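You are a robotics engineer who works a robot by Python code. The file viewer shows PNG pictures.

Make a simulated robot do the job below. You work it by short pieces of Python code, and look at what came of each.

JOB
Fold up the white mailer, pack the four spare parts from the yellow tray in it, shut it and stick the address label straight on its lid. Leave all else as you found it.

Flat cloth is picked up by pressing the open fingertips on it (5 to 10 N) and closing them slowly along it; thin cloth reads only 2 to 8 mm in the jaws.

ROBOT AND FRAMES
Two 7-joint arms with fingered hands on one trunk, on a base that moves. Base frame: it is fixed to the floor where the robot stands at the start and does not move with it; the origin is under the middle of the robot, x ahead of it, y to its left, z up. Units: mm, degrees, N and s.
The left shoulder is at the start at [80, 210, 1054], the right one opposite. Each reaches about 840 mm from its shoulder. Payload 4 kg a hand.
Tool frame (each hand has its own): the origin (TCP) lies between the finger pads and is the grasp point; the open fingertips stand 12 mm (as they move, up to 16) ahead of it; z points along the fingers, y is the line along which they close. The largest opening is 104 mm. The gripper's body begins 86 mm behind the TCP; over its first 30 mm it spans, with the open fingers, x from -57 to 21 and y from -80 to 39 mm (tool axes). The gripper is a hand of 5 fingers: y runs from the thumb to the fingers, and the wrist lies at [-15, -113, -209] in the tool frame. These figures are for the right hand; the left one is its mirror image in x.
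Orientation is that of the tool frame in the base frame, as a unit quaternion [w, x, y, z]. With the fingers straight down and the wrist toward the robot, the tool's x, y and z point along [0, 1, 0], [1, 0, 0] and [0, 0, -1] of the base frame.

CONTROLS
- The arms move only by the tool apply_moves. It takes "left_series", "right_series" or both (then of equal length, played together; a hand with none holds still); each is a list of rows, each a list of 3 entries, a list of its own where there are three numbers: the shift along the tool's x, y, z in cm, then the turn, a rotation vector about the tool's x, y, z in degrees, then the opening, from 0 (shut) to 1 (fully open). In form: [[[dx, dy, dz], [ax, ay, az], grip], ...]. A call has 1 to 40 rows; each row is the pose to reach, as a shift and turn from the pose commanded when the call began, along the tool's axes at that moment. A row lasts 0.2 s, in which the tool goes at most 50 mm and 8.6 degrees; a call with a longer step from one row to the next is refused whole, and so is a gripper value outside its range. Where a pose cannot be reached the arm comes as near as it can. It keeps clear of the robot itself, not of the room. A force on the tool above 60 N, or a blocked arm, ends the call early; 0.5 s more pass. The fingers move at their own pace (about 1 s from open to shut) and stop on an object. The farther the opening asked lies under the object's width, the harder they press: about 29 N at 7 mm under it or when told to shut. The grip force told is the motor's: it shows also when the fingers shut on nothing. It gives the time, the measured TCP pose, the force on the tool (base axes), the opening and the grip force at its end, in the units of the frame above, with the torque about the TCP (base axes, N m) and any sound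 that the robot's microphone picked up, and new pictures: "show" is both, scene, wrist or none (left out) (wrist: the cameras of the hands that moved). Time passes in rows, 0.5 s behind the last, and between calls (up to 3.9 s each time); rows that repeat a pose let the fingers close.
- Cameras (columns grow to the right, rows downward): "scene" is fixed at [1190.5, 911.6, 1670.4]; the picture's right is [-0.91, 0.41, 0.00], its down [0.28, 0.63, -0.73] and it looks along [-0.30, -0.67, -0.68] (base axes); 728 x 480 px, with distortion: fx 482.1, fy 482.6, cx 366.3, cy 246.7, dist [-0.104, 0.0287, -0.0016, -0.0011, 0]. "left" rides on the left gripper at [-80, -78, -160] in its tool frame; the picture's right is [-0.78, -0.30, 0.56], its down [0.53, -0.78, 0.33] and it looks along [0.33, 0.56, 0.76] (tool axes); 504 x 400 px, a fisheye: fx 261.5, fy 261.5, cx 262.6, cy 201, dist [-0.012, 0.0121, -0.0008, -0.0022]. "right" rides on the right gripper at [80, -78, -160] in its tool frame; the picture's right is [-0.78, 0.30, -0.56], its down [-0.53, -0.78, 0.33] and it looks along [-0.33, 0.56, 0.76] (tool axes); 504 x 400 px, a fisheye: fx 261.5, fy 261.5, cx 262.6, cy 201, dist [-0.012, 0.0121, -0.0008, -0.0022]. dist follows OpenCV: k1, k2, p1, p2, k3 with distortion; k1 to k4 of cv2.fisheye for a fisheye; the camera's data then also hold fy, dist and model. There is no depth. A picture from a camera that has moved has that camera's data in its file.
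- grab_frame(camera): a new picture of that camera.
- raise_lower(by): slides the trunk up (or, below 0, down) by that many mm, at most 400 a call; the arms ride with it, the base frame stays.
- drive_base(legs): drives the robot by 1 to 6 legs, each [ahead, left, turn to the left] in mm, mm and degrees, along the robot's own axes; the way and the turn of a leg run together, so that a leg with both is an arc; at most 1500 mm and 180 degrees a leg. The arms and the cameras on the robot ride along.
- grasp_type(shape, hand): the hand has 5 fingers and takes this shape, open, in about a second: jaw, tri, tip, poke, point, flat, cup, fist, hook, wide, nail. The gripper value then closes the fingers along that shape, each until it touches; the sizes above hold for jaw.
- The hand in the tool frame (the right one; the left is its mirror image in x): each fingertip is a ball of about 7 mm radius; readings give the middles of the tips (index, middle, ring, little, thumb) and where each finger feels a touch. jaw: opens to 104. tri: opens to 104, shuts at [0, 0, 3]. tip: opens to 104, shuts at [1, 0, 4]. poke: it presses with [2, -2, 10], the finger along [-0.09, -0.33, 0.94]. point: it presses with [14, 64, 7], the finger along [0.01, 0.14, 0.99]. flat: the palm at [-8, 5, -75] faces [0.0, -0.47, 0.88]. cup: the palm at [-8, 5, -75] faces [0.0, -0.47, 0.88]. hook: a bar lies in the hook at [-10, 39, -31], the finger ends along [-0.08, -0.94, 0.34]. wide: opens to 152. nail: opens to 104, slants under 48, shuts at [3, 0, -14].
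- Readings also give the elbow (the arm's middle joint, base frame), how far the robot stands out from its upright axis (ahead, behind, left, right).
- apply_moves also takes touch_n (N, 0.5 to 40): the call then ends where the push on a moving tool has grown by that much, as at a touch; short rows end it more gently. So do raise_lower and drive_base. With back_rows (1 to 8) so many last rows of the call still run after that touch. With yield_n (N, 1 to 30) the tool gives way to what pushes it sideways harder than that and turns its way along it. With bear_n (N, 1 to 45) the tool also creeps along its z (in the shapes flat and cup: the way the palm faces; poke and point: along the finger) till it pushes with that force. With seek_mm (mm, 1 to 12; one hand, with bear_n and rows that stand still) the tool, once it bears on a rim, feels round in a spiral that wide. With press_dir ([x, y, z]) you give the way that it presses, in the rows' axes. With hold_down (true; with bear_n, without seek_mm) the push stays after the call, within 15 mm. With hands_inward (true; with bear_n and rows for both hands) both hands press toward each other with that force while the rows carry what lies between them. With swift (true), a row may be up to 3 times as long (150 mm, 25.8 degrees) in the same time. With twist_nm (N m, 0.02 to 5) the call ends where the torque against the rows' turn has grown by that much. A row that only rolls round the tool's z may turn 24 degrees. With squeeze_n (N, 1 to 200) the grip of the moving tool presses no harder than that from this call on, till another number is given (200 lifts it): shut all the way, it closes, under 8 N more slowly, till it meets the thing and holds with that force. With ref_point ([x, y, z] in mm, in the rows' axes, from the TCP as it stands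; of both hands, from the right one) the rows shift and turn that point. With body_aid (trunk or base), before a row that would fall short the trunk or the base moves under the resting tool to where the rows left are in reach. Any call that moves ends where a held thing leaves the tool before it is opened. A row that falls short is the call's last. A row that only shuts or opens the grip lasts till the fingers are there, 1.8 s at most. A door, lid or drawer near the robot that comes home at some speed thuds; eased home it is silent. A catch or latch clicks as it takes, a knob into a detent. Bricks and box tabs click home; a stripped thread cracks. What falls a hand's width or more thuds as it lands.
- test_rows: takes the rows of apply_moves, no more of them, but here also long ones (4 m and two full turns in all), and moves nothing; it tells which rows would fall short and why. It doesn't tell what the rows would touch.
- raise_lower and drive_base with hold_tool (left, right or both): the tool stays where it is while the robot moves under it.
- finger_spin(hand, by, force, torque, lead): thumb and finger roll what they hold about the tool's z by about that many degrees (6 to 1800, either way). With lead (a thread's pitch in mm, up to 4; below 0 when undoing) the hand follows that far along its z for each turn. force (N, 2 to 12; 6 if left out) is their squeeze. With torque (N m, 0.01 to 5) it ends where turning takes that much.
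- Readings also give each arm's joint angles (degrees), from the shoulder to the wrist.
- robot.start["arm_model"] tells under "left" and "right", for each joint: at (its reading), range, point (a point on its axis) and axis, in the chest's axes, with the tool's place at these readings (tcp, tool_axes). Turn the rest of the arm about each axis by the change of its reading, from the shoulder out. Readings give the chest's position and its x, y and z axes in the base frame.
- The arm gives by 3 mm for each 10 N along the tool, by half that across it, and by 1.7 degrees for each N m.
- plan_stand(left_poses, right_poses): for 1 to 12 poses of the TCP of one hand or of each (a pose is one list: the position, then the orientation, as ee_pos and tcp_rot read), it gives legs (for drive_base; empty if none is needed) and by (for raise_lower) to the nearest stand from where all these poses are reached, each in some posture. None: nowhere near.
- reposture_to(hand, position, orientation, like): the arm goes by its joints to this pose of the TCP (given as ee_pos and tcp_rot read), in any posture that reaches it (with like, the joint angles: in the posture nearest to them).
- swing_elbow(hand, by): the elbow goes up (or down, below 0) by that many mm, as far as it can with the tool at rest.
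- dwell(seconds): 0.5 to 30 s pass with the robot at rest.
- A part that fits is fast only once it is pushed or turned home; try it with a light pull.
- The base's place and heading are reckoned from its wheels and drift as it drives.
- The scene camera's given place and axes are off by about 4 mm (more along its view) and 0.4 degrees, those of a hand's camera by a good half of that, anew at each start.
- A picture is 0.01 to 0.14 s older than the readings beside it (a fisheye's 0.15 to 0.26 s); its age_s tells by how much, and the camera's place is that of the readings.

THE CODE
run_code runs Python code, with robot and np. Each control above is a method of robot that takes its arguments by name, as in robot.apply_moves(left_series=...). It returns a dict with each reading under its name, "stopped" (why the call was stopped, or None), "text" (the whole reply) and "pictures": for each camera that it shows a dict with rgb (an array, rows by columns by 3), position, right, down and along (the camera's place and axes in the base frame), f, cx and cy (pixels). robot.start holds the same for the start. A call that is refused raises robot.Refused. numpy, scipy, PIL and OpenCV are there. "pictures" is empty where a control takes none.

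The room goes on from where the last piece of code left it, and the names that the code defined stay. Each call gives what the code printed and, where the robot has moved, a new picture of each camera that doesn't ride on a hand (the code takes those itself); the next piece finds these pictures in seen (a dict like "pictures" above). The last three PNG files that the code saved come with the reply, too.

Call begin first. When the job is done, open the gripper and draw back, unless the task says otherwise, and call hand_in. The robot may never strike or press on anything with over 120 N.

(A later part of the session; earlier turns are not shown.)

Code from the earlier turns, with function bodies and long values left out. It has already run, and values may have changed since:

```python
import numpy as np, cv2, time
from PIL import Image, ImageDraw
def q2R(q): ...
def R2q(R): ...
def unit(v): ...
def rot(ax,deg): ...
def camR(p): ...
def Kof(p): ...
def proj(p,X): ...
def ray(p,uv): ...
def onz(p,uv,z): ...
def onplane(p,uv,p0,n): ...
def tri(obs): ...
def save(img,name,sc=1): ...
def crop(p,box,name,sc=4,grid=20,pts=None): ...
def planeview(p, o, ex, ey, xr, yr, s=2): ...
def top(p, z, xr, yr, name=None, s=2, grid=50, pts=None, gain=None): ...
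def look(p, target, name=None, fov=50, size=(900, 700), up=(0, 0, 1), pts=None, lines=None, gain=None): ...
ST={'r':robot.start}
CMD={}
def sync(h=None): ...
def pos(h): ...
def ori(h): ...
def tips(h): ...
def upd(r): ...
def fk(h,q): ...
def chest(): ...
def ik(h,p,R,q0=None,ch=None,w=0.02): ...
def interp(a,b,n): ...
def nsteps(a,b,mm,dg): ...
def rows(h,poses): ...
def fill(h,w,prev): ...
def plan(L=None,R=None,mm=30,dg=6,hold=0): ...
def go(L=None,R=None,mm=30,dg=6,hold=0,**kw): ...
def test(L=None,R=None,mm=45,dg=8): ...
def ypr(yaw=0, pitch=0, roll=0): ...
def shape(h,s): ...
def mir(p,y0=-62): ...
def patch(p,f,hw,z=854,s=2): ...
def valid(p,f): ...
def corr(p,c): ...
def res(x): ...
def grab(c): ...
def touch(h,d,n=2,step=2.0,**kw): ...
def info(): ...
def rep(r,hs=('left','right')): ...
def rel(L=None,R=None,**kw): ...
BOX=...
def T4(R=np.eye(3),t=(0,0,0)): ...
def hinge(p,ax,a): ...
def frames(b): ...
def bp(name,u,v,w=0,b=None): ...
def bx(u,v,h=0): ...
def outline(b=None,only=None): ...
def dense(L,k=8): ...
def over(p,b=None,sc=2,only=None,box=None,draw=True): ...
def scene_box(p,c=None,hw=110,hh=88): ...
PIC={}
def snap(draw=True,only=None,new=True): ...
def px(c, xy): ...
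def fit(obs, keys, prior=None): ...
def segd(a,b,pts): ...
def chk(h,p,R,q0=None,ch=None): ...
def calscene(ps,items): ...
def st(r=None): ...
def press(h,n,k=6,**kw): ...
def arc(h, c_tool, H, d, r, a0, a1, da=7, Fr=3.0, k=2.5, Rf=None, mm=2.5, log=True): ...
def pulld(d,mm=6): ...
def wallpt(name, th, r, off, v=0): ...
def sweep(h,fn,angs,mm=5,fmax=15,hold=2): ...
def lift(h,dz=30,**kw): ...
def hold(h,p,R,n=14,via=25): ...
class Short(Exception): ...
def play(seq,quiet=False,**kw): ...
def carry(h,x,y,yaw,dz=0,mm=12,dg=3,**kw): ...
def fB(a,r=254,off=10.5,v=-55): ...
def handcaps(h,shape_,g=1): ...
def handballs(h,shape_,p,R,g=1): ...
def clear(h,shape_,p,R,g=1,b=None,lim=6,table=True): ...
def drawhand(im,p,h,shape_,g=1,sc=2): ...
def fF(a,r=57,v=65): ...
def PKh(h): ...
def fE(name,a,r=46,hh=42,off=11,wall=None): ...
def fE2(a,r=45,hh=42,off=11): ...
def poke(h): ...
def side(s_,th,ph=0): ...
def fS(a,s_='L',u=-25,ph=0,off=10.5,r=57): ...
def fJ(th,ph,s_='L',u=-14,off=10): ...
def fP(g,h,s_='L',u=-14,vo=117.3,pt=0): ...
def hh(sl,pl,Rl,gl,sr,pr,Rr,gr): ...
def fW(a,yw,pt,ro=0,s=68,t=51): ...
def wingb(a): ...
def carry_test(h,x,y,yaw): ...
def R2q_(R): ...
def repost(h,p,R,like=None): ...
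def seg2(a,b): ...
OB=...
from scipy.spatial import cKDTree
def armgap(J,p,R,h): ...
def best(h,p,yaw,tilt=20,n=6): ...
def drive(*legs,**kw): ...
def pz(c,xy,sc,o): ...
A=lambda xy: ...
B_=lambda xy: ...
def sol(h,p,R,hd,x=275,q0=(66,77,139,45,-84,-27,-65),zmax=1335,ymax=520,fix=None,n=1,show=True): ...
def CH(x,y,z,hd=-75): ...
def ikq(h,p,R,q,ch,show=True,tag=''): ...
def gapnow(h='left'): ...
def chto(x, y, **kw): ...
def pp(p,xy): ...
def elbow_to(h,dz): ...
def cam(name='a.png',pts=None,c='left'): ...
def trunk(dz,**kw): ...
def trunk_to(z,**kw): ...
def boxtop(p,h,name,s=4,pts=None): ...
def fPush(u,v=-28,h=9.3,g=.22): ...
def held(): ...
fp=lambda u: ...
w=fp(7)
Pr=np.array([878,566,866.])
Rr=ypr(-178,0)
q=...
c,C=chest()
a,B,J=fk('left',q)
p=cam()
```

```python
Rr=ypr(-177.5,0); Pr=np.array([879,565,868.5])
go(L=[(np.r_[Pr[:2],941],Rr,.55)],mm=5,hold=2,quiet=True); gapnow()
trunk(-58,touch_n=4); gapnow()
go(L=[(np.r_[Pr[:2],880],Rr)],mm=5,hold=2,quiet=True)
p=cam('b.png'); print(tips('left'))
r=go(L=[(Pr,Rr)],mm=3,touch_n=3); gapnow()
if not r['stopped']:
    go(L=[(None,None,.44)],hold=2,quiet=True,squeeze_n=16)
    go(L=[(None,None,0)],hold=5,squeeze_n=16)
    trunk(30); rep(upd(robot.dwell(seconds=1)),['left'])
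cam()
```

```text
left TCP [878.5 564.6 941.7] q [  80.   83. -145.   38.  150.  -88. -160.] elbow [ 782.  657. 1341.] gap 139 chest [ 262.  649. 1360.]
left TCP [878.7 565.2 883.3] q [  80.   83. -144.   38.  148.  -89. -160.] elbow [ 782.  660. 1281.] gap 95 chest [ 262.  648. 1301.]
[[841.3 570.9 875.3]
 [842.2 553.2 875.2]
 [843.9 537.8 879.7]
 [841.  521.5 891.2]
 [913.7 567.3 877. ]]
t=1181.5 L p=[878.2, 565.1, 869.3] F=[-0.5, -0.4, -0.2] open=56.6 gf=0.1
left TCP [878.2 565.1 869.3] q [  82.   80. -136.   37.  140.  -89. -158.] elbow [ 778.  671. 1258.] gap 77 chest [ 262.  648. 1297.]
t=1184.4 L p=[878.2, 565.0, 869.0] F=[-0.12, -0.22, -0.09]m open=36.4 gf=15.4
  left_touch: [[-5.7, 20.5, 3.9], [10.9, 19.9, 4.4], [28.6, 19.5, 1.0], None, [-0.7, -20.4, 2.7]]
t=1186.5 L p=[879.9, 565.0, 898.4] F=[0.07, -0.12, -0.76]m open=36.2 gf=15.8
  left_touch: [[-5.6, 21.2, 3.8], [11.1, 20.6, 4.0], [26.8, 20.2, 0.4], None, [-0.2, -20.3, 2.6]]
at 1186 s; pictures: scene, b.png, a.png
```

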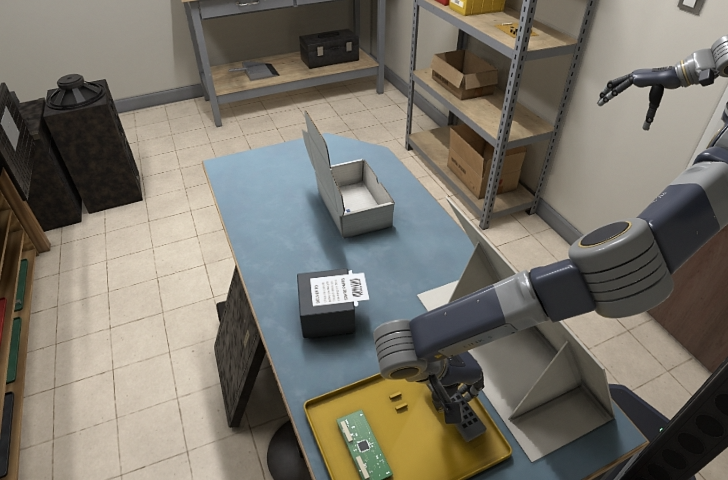

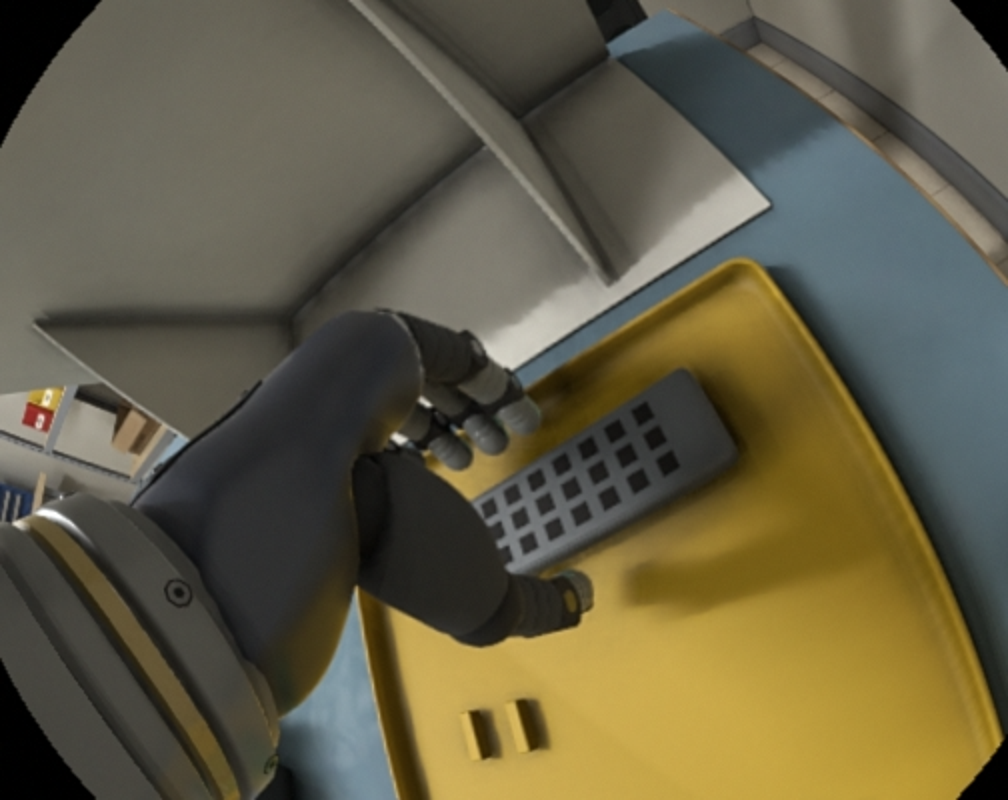

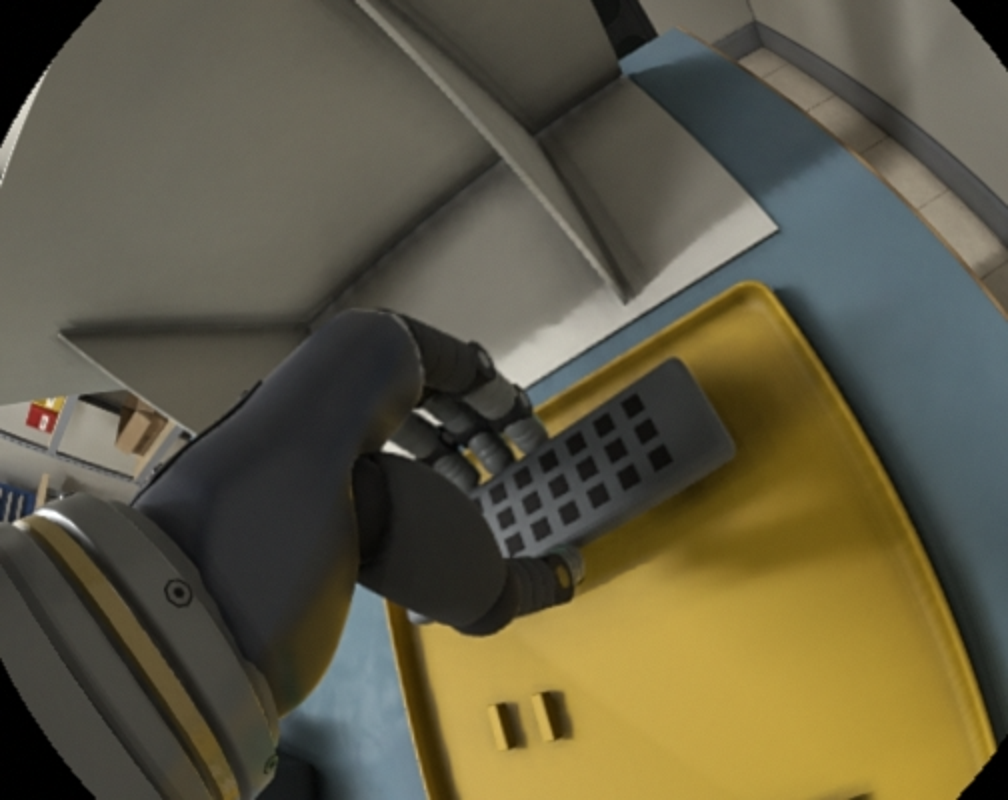

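```python
trunk_to(1452); gapnow()
go(L=[(np.r_[Pr[:2],1180],Rr)],mm=15,hold=1,quiet=True); gapnow(); print(held())
chto(235,620); chto(170,110); gapnow(); print(held())
elbow_to('left',-110); gapnow()
Rpl=ypr(BOX['yaw'],0); Ppl=bx(-8,0,14)
print(clear('left','jaw',Ppl,Rpl,.46,lim=14))
W=[(np.array([790,-20,1180.]),ypr(-135)),(np.array([790,-50,1180.]),ypr(-90)),(np.array([790,-60,1170.]),ypr(-45)),(Ppl+[-10,0,290],Rpl),(Ppl+[-5,0,200],Rpl)]
q=ST['r']['left_joint angles']; c,C=chest()
for w in W: q=ikq('left',*w,q,(c,C))
ikq('left',Ppl,Rpl,q,(c-[0,0,150],C)); r=test(L=W)
```

```text
left TCP [ 880.3  564.  1022.3] q [  82.   79. -134.   36.  138.  -90. -158.] elbow [ 779.  672. 1408.] gap 152 chest [ 263.  648. 1453.]
left TCP [ 877.5  565.  1180.1] q [  93.   95. -117.   55.  131. -102. -146.] elbow [ 763.  729. 1491.] gap 236 chest [ 261.  648. 1455.]
(36.3, 15.7)
[236.7, 621.9, -75.8] [490.0, 270.0, 741.0, 559.0] None None
[166.3, 110.3, -76.0] [489.0, 270.0, 744.0, 556.0] None None
left TCP [ 782.8   20.1 1181.3] q [  93.   95. -117.   55.  131. -102. -145.] elbow [ 669.  185. 1492.] gap 294 chest [ 167.  106. 1455.]
(36.5, 15.7)
left TCP [ 782.1   21.1 1181. ] q [  96.   81.  -88.   55.  104. -115. -138.] elbow [ 662.  202. 1407.] gap 266 chest [ 169.  106. 1457.]
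m2-base:2 i2-base:3 t2-base:3 t0-F:3 m2-table:4 i2-table:5 t2-table:5 r2-base:6 r2-table:8 t1-F:11
 [ 790.  -20. 1180.] q [103.  76. -82.  61. 111. -97. -99.] err 0.0 0.0 elbow [ 641.  231. 1383.] gap 244
 [ 790.  -50. 1180.] q [107.  52. -55.  84.  75. -91. -53.] err 0.1 0.0 elbow [ 578.  214. 1262.] gap 191
 [ 790.  -60. 1170.] q [107.  36. -53. 103.  39. -85.  -8.] err 0.0 0.0 elbow [ 525.  181. 1207.] gap 217
 [ 782.  -59. 1157.] q [ 96.  29. -55. 109.   3. -94.  36.] err 0.0 0.0 elbow [ 510.  143. 1188.] gap 237
 [ 787.  -59. 1067.] q [102.  17. -59.  99.  -5. -76.  33.] err 0.0 0.0 elbow [ 451.  130. 1166.] gap 278
 [792. -59. 867.] q [103.  13. -59.  92.  -8. -67.  33.] err 0.0 0.0 elbow [ 435.  124. 1012.] gap 227
every row is in reach
left fingertips at the last pose, as now bent (base frame): [[813.0, -66.0, 1062.0], [814.0, -51.0, 1062.0], [815.0, -34.0, 1066.0], [812.0, -18.0, 1078.0], [762.0, -58.0, 1063.0]]
at 1201 s; pictures: scene
```

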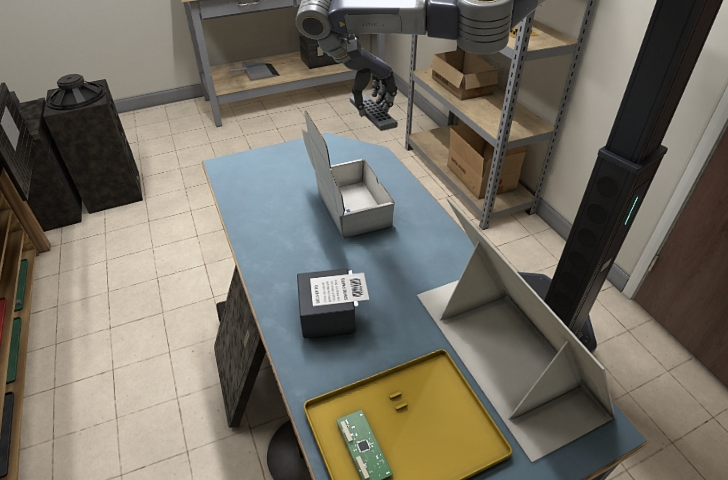

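```python
go(L=W,mm=15,dg=5,hold=2); gapnow(); print(held())
trunk(-90,touch_n=4); gapnow()
PIC['left']=grab('left'); over(PIC['left']).save('a.png'); boxtop(PIC['left'],74,'c.png')
```

```text
t=1212.7 L p=[787.9, -58.6, 1067.3] F=[-0.07, -0.41, -0.99]m open=35.6 gf=16.6
  left_touch: [[-6.3, 21.3, 4.0], [11.0, 20.9, 4.3], [26.8, 21.4, 1.6], None, [0.4, -21.0, 2.9]]
left TCP [ 787.9  -58.6 1067.3] q [ 79.  11. -29. 100.  -9. -76.  24.] elbow [ 431.   93. 1159.] gap 302 chest [ 167.  106. 1456.]
(35.6, 16.6)
left TCP [788.  -59.3 978.1] q [ 82.  11. -32. 100.  -9. -75.  25.] elbow [ 430.   98. 1070.] gap 269 chest [ 167.  107. 1367.]
at 1219 s; pictures: scene, a.png, c.png
```

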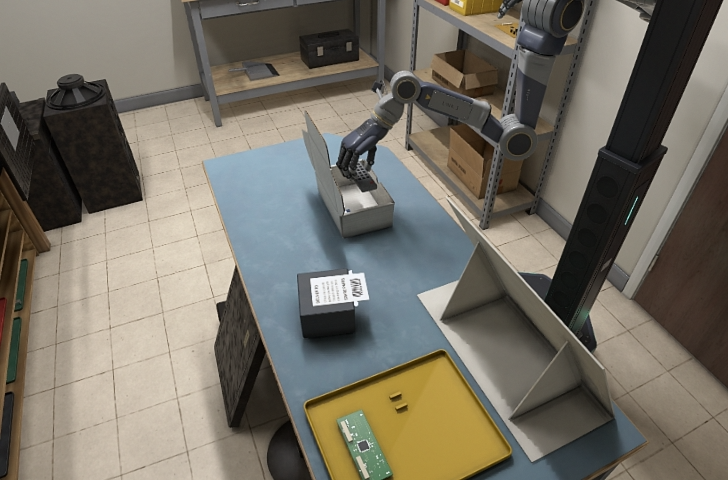

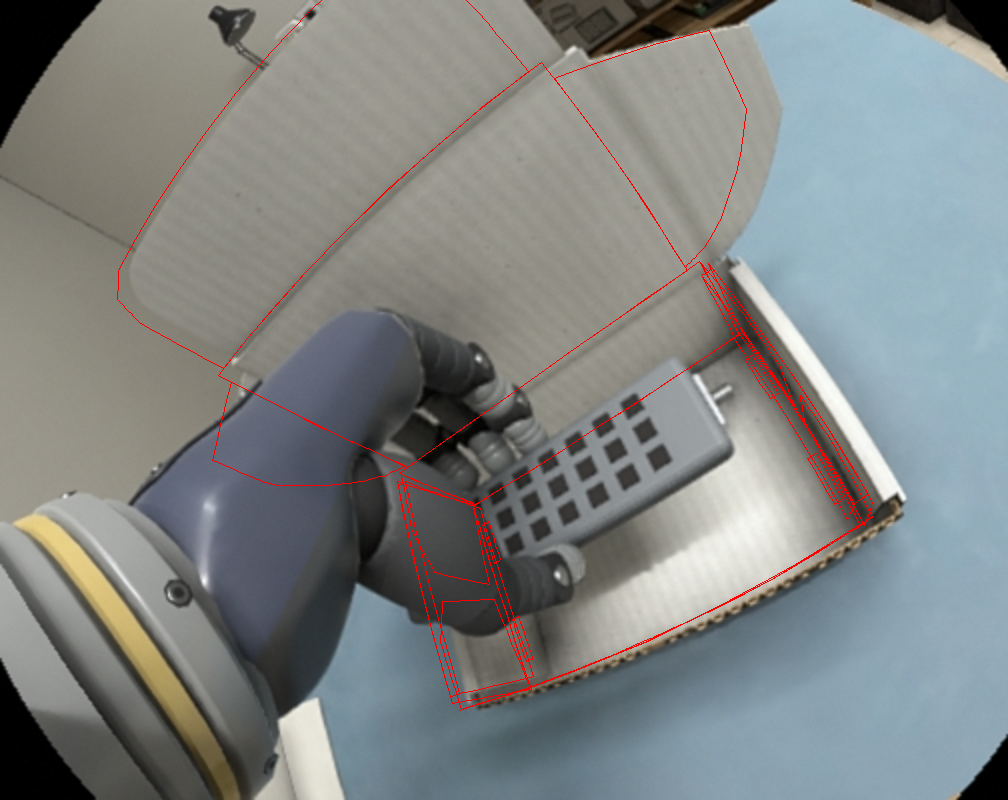

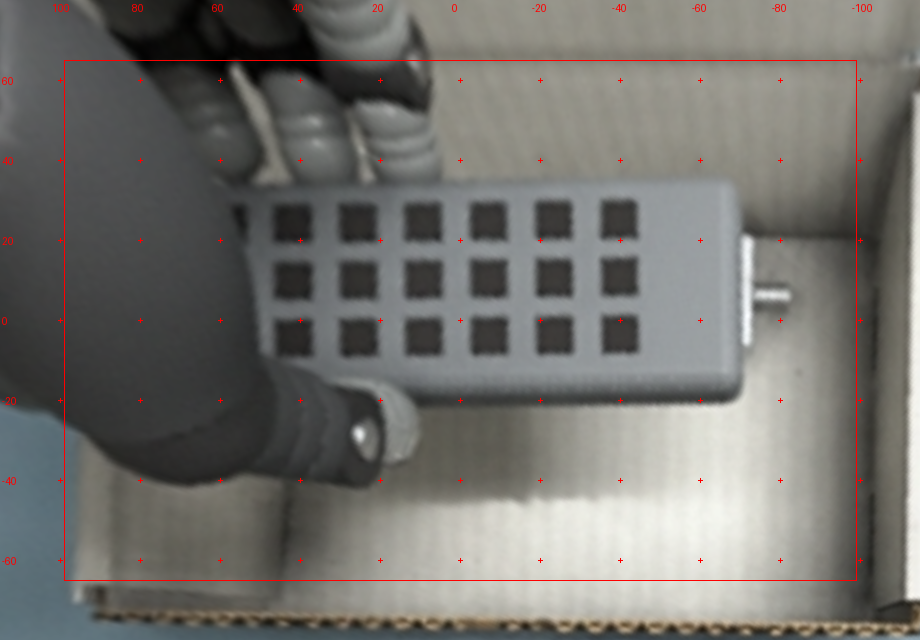

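```python
L_=lambda xy:px('left',xy)
fit([('F',-139.5,-105,L_((900,508))),('F',-139.5,105,L_((477,706))),('LID',268,-97,L_((572,48))),('LID',268,97,L_((234,361))),('WR',239,-160.5,L_((749,27))),('WR',197,-160.5,L_((782,108))),('B',139.5,-105,L_((728,260)))],['x','y','yaw','LID','WR'])
over(PIC['left']).save('a.png'); boxtop(PIC['left'],74,'c.png')
```

```text
{'x': 796.3, 'y': -70.4, 'yaw': -3.1, 'LID': -1.7, 'WR': 3.2} res [1.8 2.  1.6 2.  1.8 1.  3.7]
at 1219 s; pictures: a.png, c.png
```

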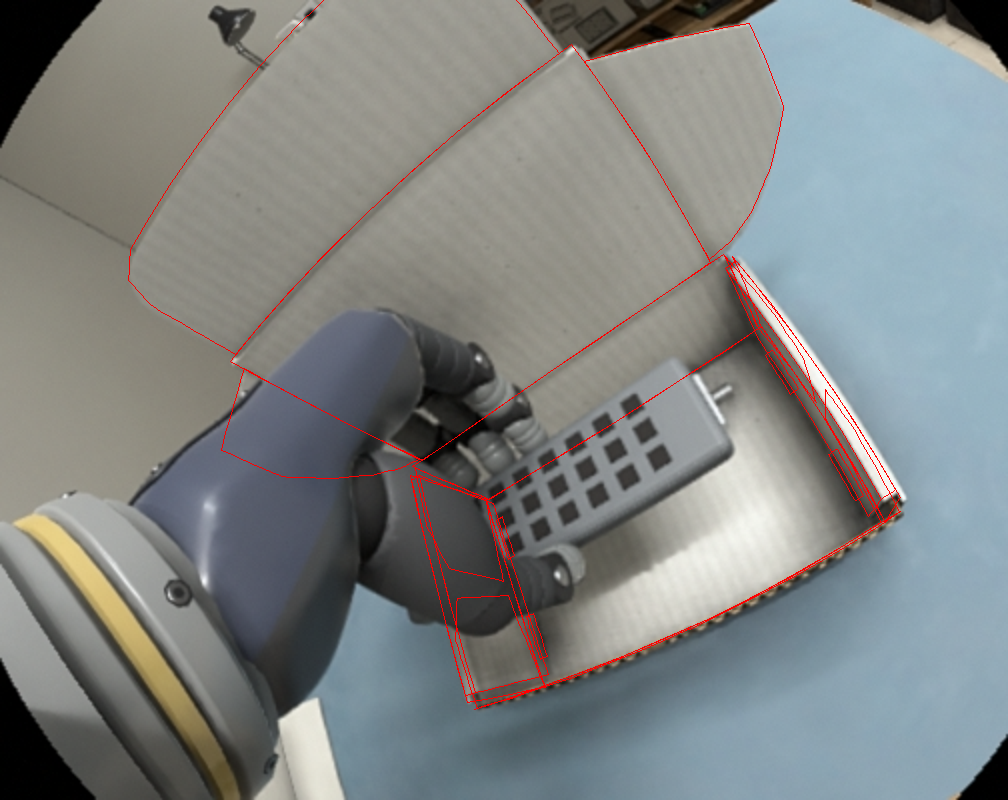

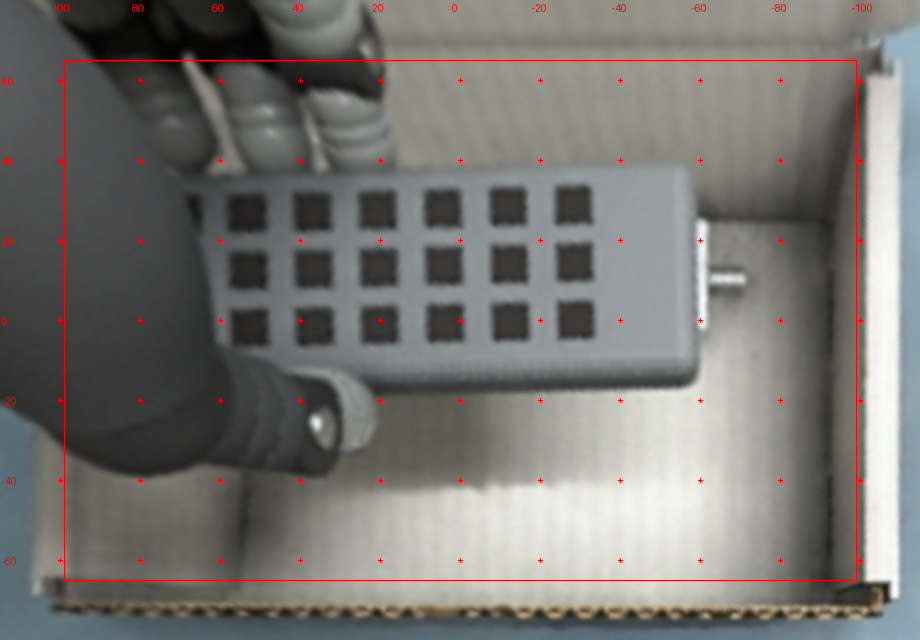

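```python
Rpl=ypr(BOX['yaw']-.3,0); Ppl=bx(-8,0,14)
go(L=[(Ppl+[0,0,100],Rpl),(Ppl+[0,0,60],)],mm=8,hold=1,quiet=True)
r=go(L=[(Ppl+[0,0,12],)],mm=4,touch_n=3); gapnow()
if not r['stopped']: r=touch('left',[0,0,-16],n=2.5,step=1.2)
print(pos('left')-Ppl); cam()
```

```text
t=1225.5 L p=[787.6, -69.3, 877.1] F=[-0.1, 0.4, -0.6] open=35.4 gf=16.2
  left_touch: [[-6.1, 21.4, 4.5], [10.5, 21.5, 4.1], [27.6, 19.4, 1.5], None, [1.1, -20.6, 3.1]]
left TCP [787.6 -69.3 877.1] q [ 80.   7. -32.  84. -14. -57.  30.] elbow [ 409.   95. 1068.] gap 271 chest [ 166.  107. 1367.]
t=1228.4 STOP: stopped in row 12 (left hand): the force on the tool changed by as much as was asked; the commanded pose now l
L p=[787.8, -69.3, 867.7] F=[0.2, 0.7, 1.1] open=35.3 gf=16.3
  left_touch: [[-5.9, 20.5, 4.5], [11.0, 20.9, 4.3], [26.7, 20.1, 1.8], None, [0.1, -20.8, 3.6]]
[-0.5  0.7  1. ]
at 1228 s; pictures: scene, a.png
```

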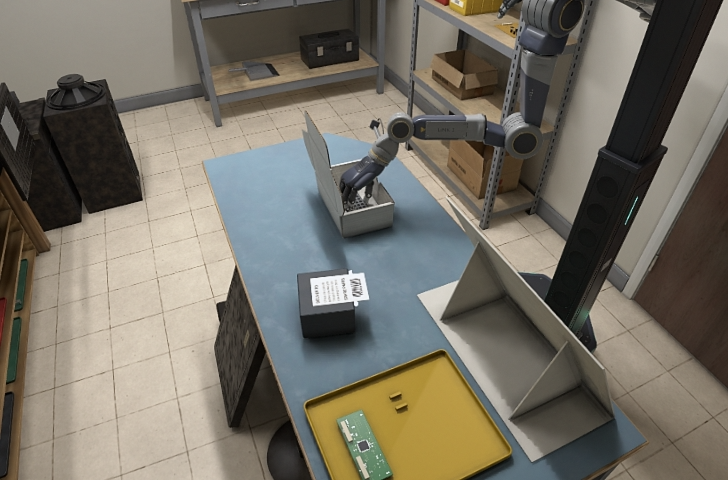

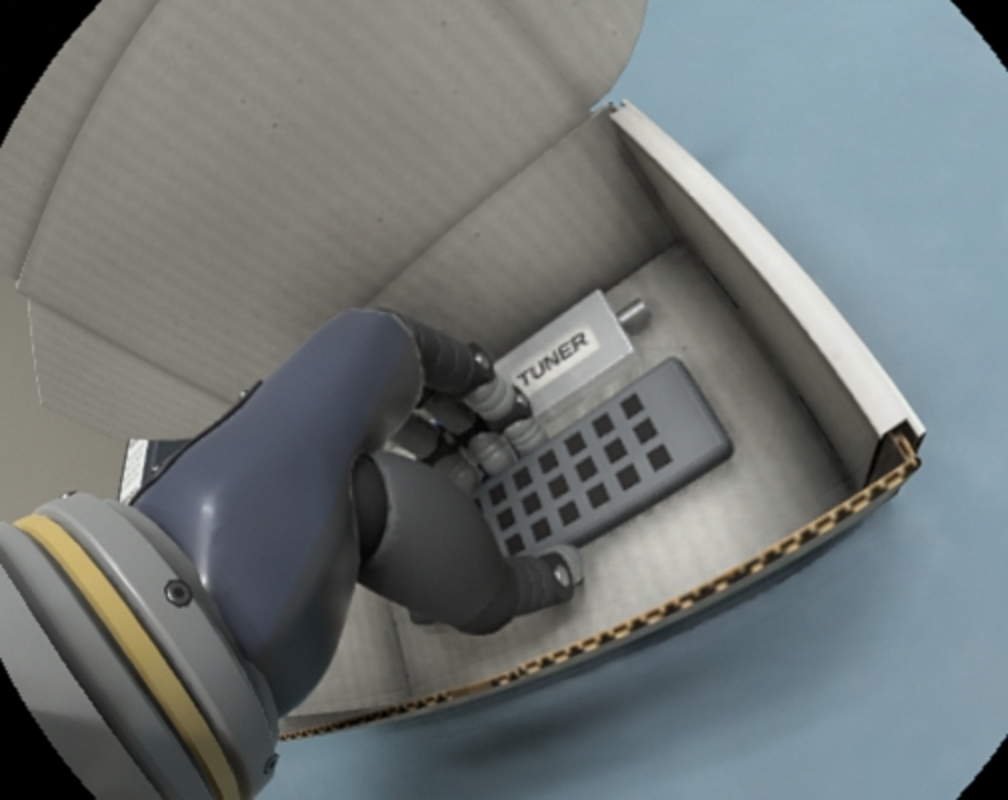

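```python
go(L=[(CMD['left'][0]+[-1,0,0],None,.44)],hold=4)
go(L=[(CMD['left'][0]+[0,0,25],)],mm=4,hold=1)
go(L=[(CMD['left'][0]+[0,0,85],None,.62)],mm=10,hold=2,quiet=True)
PIC['left']=grab('left'); boxtop(PIC['left'],17,'b.png')
trunk_to(1452)
go(L=[(np.array([780,-70,1190.]),)],mm=20,hold=1,quiet=True)
go(L=[(np.array([900,-60,1200.]),)],mm=20,hold=1,quiet=True); gapnow()
q=[79,75,-134,45,60,-29,82]; Rp=ypr(0,0)
for dz in (0,70,140,220): q=ikq('left',np.array([1046,576,861+dz]),Rp,q,CH(260,732,1340))
c,C=chest(); a,B,J=fk('left',q); print((C@a+c).round(),c)
repost('left',C@a+c,C@B,like=q); gapnow()
```

```text
t=1231.6 L p=[786.9, -70.1, 866.2] F=[-0.06, 0.14, 0.47]m open=46.7 gf=0.1
t=1233.5 L p=[788.1, -69.5, 892.1] F=[0.2, 0.0, -0.4] open=46.3 gf=0.0
left TCP [ 900.8  -59.3 1199.9] q [ 75.  44. -24.  85.   4. -91.  22.] elbow [ 586.   87. 1224.] gap 235 chest [ 169.  106. 1452.]
 [1046  576  861] q [  79.   75. -134.   45.   60.  -29.   82.] err 0.0 0.0 elbow [ 774.  745. 1274.] gap 65
 [1046  576  931] q [  83.   85. -132.   57.   63.  -34.   81.] err 0.0 0.0 elbow [ 778.  767. 1329.] gap 105
 [1046  576 1001] q [  86.   95. -129.   65.   69.  -39.   76.] err 0.0 0.0 elbow [ 772.  783. 1377.] gap 146
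 [1046  576 1081] q [  89.  104. -123.   70.   78.  -45.   69.] err 0.0 0.0 elbow [ 759.  798. 1423.] gap 195
[ 952.  -62. 1192.] [ 168.6  106.5 1452.2]
t=1246.4 L p=[952.0, -61.7, 1193.6] F=[0.0, -0.2, -0.7] open=64.2 gf=0.2
left elbow [668.2, 167.4, 1534.5] q [90.0, 103.5, -121.8, 70.4, 78.1, -45.1, 67.9] tips [[990.0, -68.0, 1188.6], [912.0, -60.5, 1191.3]]
right elbow [-271.5, -130.6, 1330.0] q [76.5, 67.0, -86.2, 135.2, 48.3, -64.0, 39.6] tips [[153.9, -377.0, 1276.2], [86.5, -283.7, 1247.7]]
left TCP [ 952.   -61.7 1193.6] q [  90.  104. -122.   70.   78.  -45.   68.] elbow [ 667.  169. 1532.] gap 375 chest [ 168.  106. 1451.]
at 1246 s; pictures: scene, b.png
```

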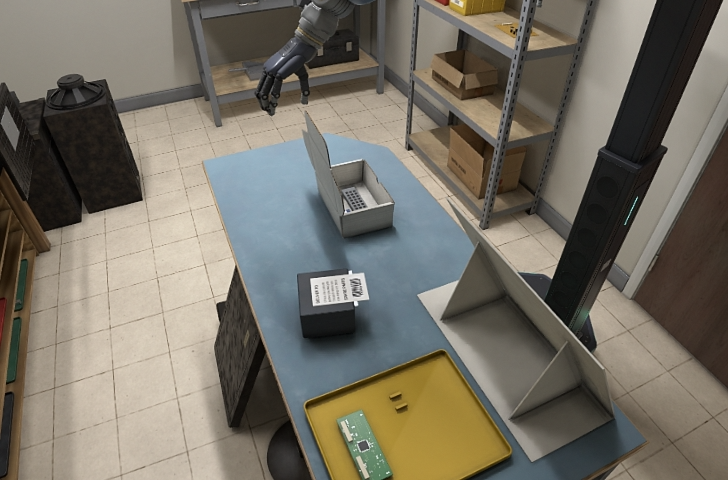

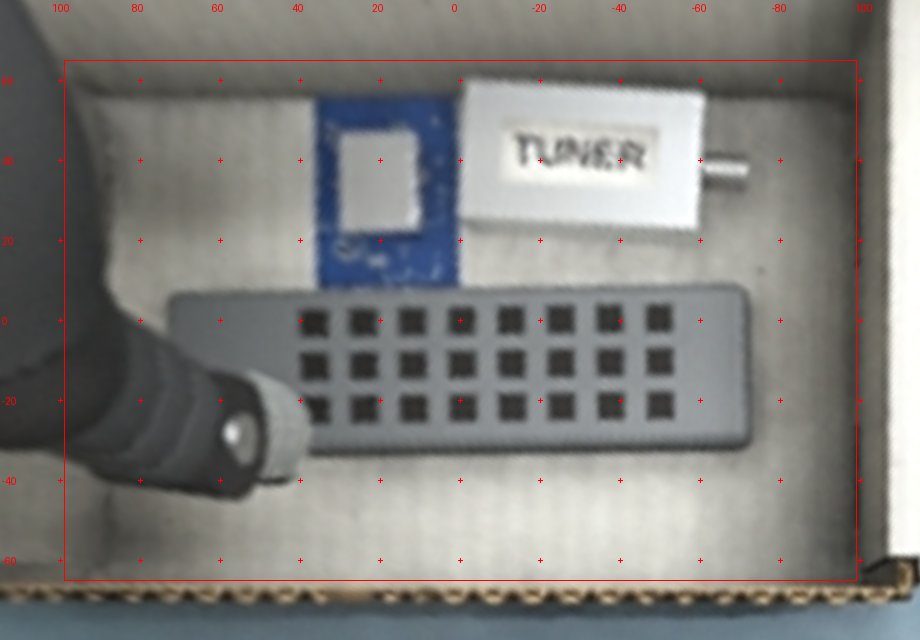

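```python
chto(235,715); chto(260,718); gapnow()
Pb=np.array([1049,556,864.5]); Rp=ypr(-1,0)
go(L=[(np.r_[Pb[:2],1090],Rp,.7)],mm=20,hold=1,quiet=True); gapnow()
go(L=[(np.r_[Pb[:2],985],Rp)],mm=20,hold=1,quiet=True); gapnow()
if ST['r']['left_joint angles'][2]>-128: elbow_to('left',25); gapnow()
trunk(-60,touch_n=5); gapnow()
p=cam(); top(p,863,(1000,1110),(470,650),'b.png',s=5.5,grid=10,pts=tips('left'))
```

```text
[234.0, 716.3, -75.9] [487.0, 270.0, 792.0, 556.0] None None
[255.2, 719.3, -75.8] [489.0, 270.0, 794.0, 554.0] None None
left TCP [1044.5  548.7 1190.7] q [  90.  104. -122.   70.   78.  -45.   68.] elbow [ 763.  780. 1532.] gap 268 chest [ 264.  717. 1452.]
left TCP [1048.2  556.9 1091.8] q [  88.   90. -125.   64.   65.  -39.   74.] elbow [ 771.  774. 1460.] gap 203 chest [ 260.  717. 1449.]
left TCP [1047.6  556.3  984.7] q [  84.   74. -124.   48.   54.  -33.   76.] elbow [ 768.  750. 1375.] gap 138 chest [ 260.  717. 1449.]
left TCP [1047.7  555.8  985.2] q [  80.   77. -135.   48.   61.  -28.   81.] elbow [ 776.  730. 1398.] gap 141 chest [ 260.  716. 1453.]
left TCP [1048.3  555.4  925.7] q [  80.   77. -135.   47.   61.  -28.   82.] elbow [ 776.  728. 1340.] gap 106 chest [ 260.  717. 1393.]
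at 1263 s; pictures: scene, a.png, b.png
```

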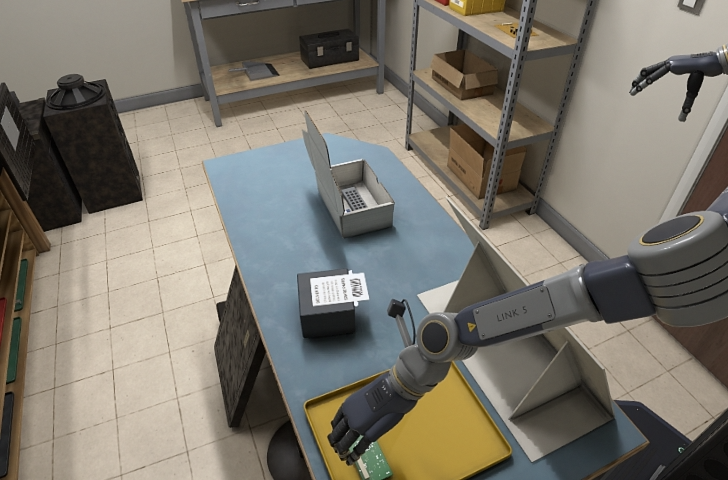

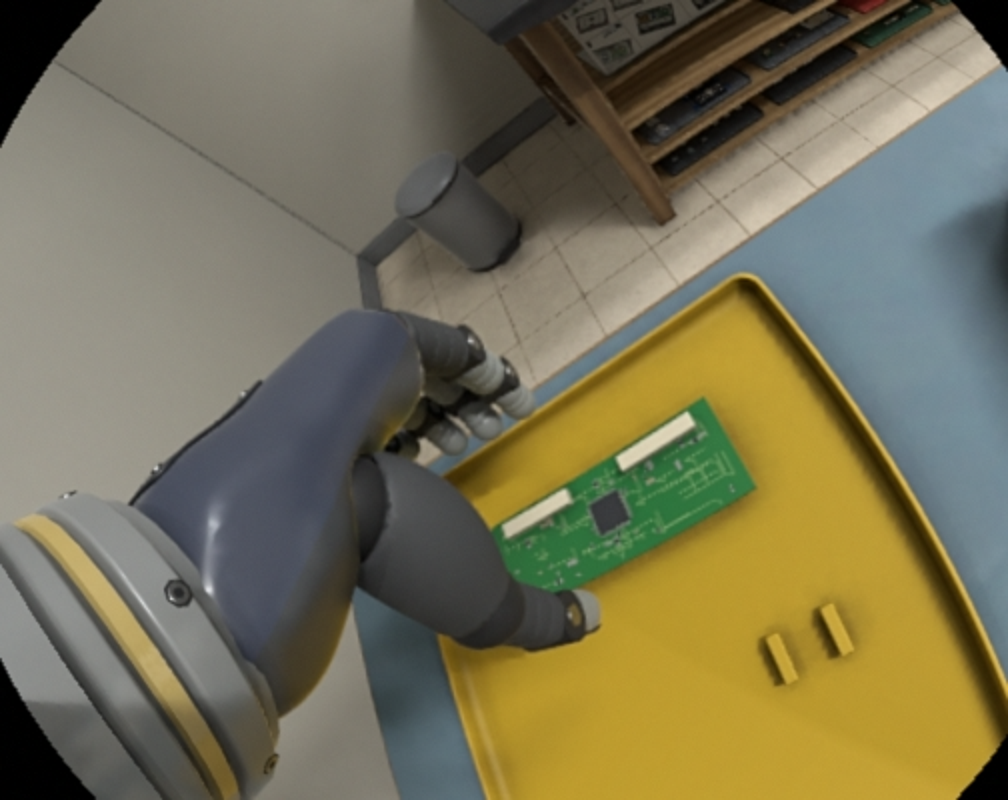

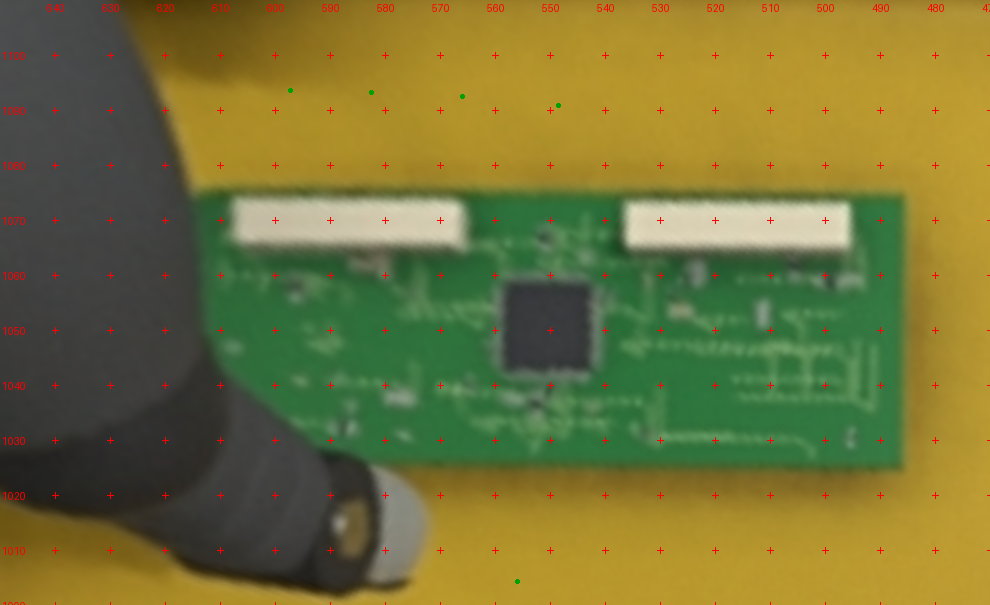

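```python
Rp=ypr(-.4,0.6); Pb=np.array([1050.8,547.5,865.5])
go(L=[(np.r_[Pb[:2],925],Rp,.6)],mm=5,hold=2,quiet=True)
trunk(-47,touch_n=4); gapnow()
r=go(L=[(np.r_[Pb[:2],861],Rp)],mm=2,touch_n=2); gapnow(); print(tips('left'))
go(L=[(CMD['left'][0]+[0,0,0.7],None,.51)],hold=2,quiet=True,squeeze_n=10)
go(L=[(None,None,0)],hold=6,squeeze_n=10)
trunk(25); rep(upd(robot.dwell(seconds=3)),['left'])
cam()
```

```text
left TCP [1051.4  548.9  877.5] q [  80.   75. -131.   45.   58.  -30.   81.] elbow [ 773.  728. 1281.] gap 72 chest [ 260.  717. 1347.]
t=1271.3 STOP: stopped in row 8 (left hand): the force on the tool changed by as much as was asked; the commanded pose now li
L p=[1050.7, 545.7, 865.9] F=[0.1, -0.1, 0.2] open=63.1 gf=0.0
left TCP [1050.7  545.7  865.9] q [  81.   71. -124.   43.   53.  -32.   77.] elbow [ 766.  735. 1258.] gap 58 chest [ 260.  718. 1346.]
[[1088.7  539.2  863.1]
 [1088.8  557.   862.5]
 [1090.3  573.8  866.2]
 [1092.   588.4  878.8]
 [1011.9  546.   862.8]]
t=1274.8 L p=[1049.3, 546.4, 868.4] F=[0.14, -0.1, 0.97]m open=43.9 gf=10.0
  left_touch: [[-6.2, 24.9, 4.9], [10.9, 23.0, 4.7], [26.7, 23.6, 4.4], None, [0.2, -24.9, 4.4]]
the held thing left the tool; the commanded pose is now the measured one
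t=1278.9 L p=[1051.4, 547.0, 888.4] F=[-0.14, 0.01, 0.02]m open=0.0 gf=9.7
at 1279 s; pictures: scene, a.png
```

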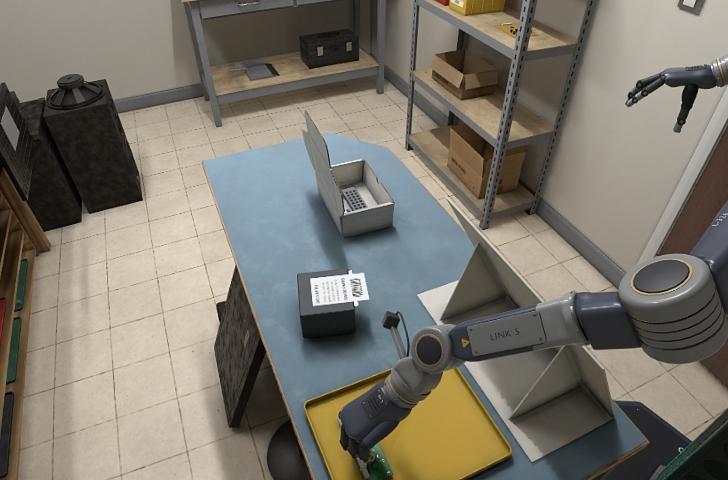

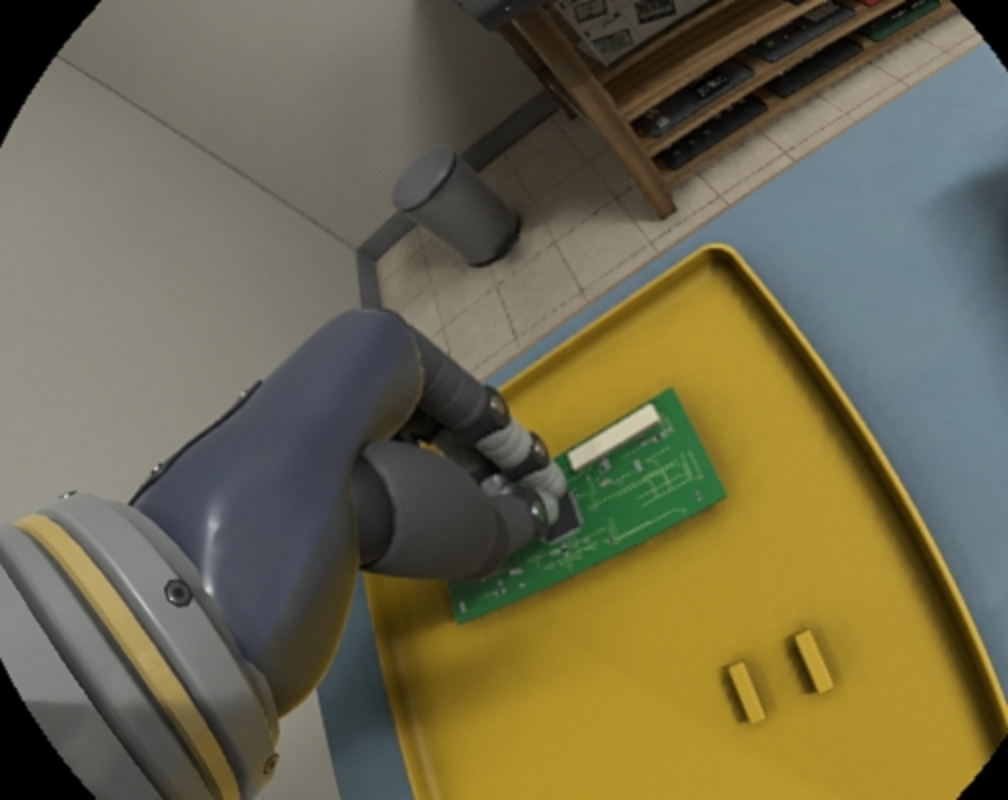

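```python
go(L=[(CMD['left'][0]+[0,0,15],None,0)],mm=5,hold=1,quiet=True)
go(L=[(None,None,.75)],hold=4,quiet=True); gapnow()
pA=cam(); A=top(pA,862,(1000,1110),(470,650),s=5,grid=10,pts=tips('left'))
rel(L=[0,75,0],mm=10,hold=3,quiet=True); gapnow()
pB=cam('c.png'); B=top(pB,862,(1000,1110),(470,650),s=5,grid=10)
Image.fromarray(np.vstack([np.array(A),np.array(B)])).save('b.png')
crop(grab('scene'),(310,390,430,480),'a.png',sc=7)
```

```text
left TCP [1051.   546.4  902.4] q [  82.   72. -123.   46.   53.  -34.   77.] elbow [ 767.  741. 1289.] gap 80 chest [ 259.  717. 1370.]
left TCP [1050.2  621.3  901.6] q [  93.   74. -126.   52.   52.  -29.   74.] elbow [ 756.  796. 1298.] gap 79 chest [ 259.  718. 1367.]
at 1288 s; pictures: scene, c.png, b.png, a.png
```

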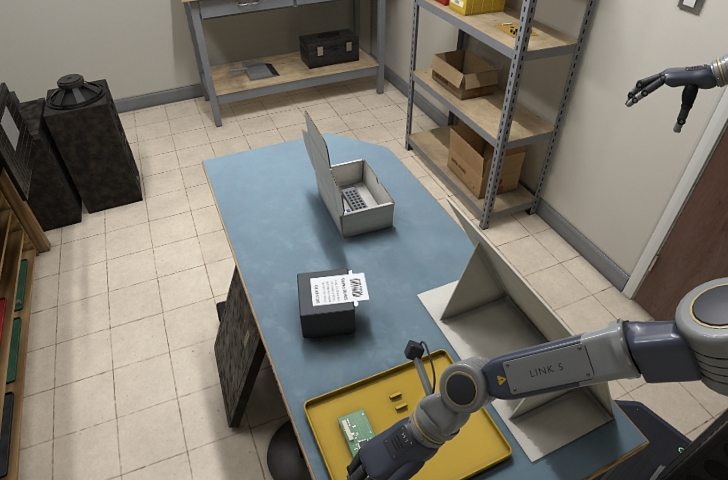

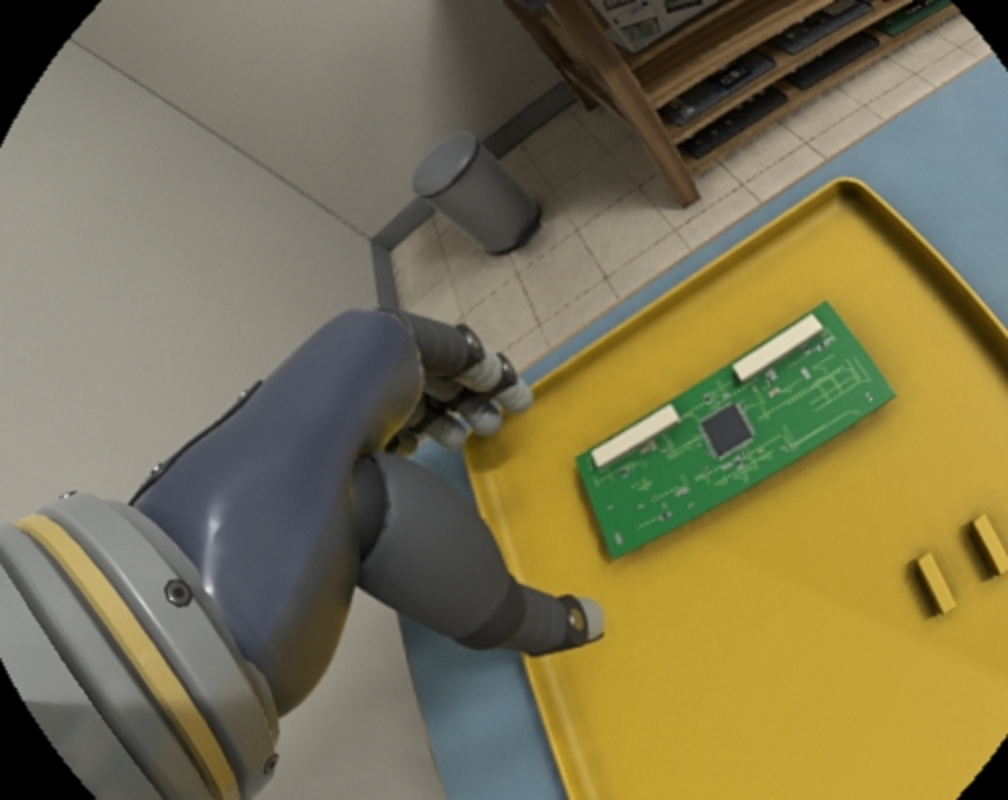

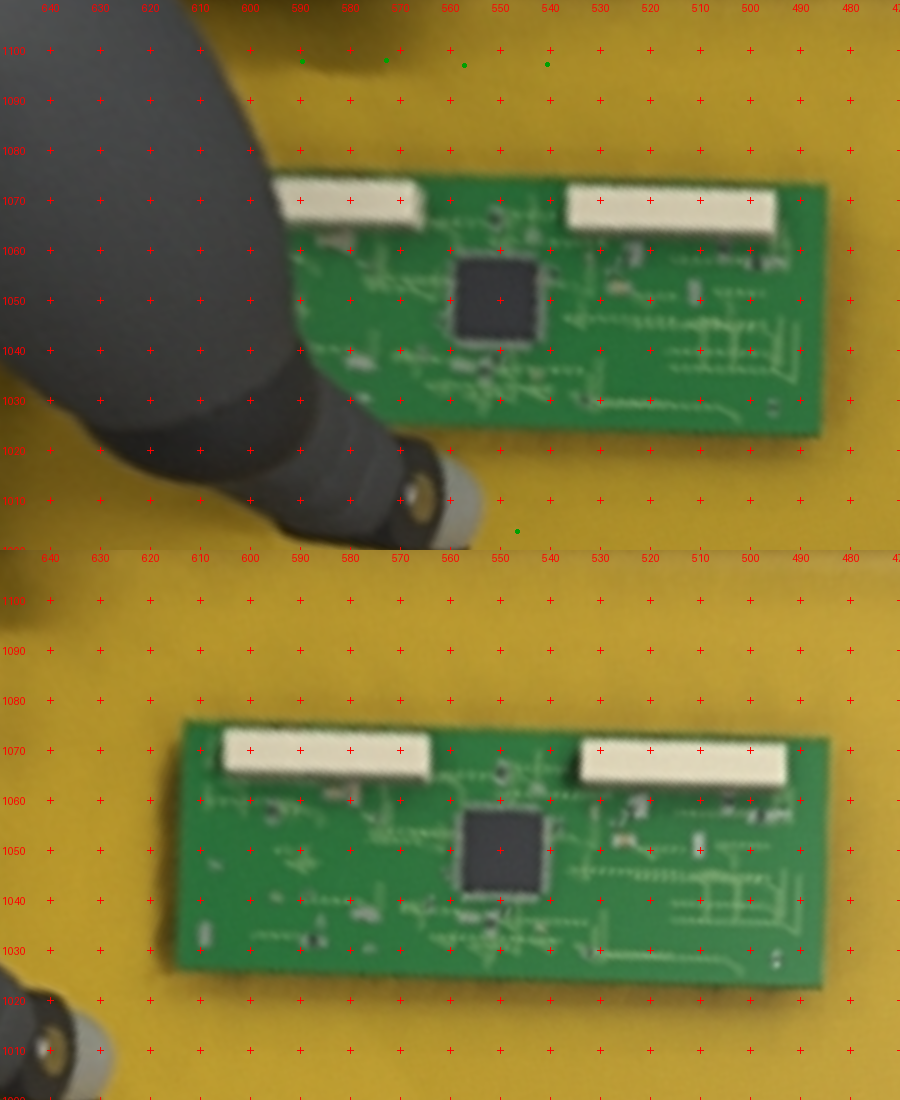

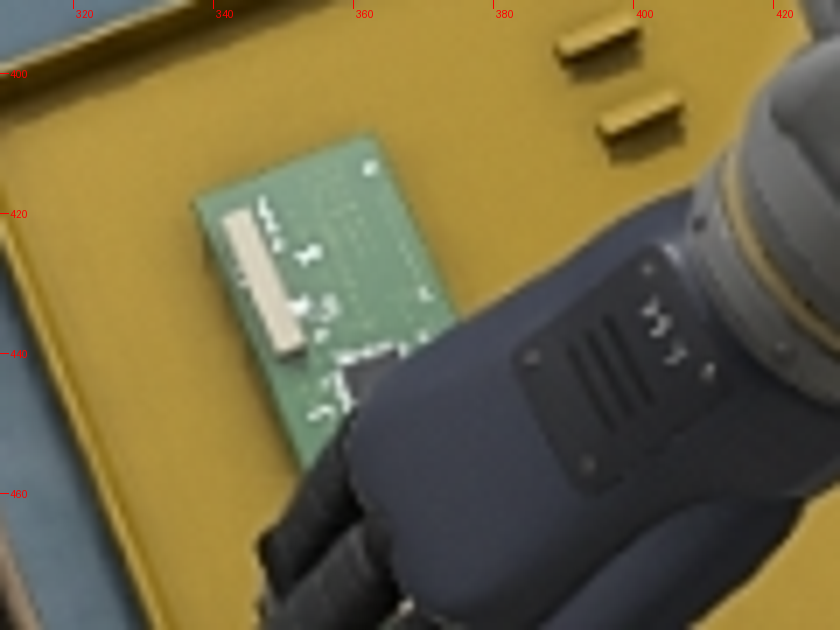

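```python
go(L=[(np.array([1050,560,925.]),None,1)],mm=10,hold=2,quiet=True)
shape('left','tri'); go(L=[(None,None,.6)],hold=4,quiet=True); print(ST['r']['left_fingertips'])
Rp=ypr(-1.6,1.0); Pb=np.array([1049.8,547.5,865.5])
go(L=[(np.r_[Pb[:2],915],Rp,.6)],mm=5,hold=2,quiet=True)
elbow_to('left',30); gapnow()
go(L=[(np.r_[Pb[:2],915],Rp,.6)],mm=5,hold=1,quiet=True)
trunk(-40,touch_n=4); go(L=[(np.r_[Pb[:2],869],Rp,.58)],mm=3,hold=1,quiet=True); gapnow()
r=play({'left':[list(CMD['left'])]*8},bear_n=4); print(tips('left')[[0,1,4]])
w=list(CMD['left']); w[2]=0
r=play({'left':[w]*12},bear_n=4,squeeze_n=6); CMD['left'][2]=0; print(tips('left')[[0,1,4]],ST['r']['left_fingertips']); gapnow()
p=cam()
```

```text
[[-8.7, 37.9, 3.5], [9.1, 37.9, 3.6], [24.6, -6.1, -55.4], [36.0, -8.1, -61.5], [0.1, -38.4, 2.7]]
left TCP [1048.7  547.1  914.8] q [  79.   80. -138.   50.   62.  -28.   84.] elbow [ 779.  723. 1331.] gap 101 chest [ 260.  717. 1368.]
left TCP [1048.2  547.9  869.4] q [  82.   76. -130.   49.   56.  -31.   81.] elbow [ 773.  737. 1270.] gap 64 chest [ 259.  716. 1328.]
t=1303.5 L p=[1049.1, 548.4, 865.3] F=[-0.17, 0.09, 2.66]m open=60.1 gf=0.1
  left_touch: [None, None, None, None, [-4.3, -42.9, 11.1]]
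[[1085.   538.3  862.7]
 [1087.3  556.4  862.6]
 [1011.2  549.5  860.6]]
t=1307.1 L p=[1048.7, 548.2, 864.7] F=[-1.95, 0.24, 3.85]m open=44.0 gf=6.8
  left_touch: [[-8.9, 18.4, 3.3], [7.9, 18.8, 4.4], None, None, [-0.8, -34.4, 6.6]]
[[1072.   538.5  861. ]
 [1074.7  555.9  861.1]
 [1011.6  549.4  860.4]] [[-9.1, 23.5, 4.1], [8.4, 25.7, 4.1], [25.1, -4.2, -65.6], [37.1, -6.6, -70.6], [0.1, -37.2, 3.6]]
left TCP [1048.7  548.2  864.7] q [  81.   76. -130.   48.   56.  -31.   80.] elbow [ 771.  737. 1265.] gap 60 chest [ 258.  718. 1326.]
at 1307 s; pictures: scene, a.png
```

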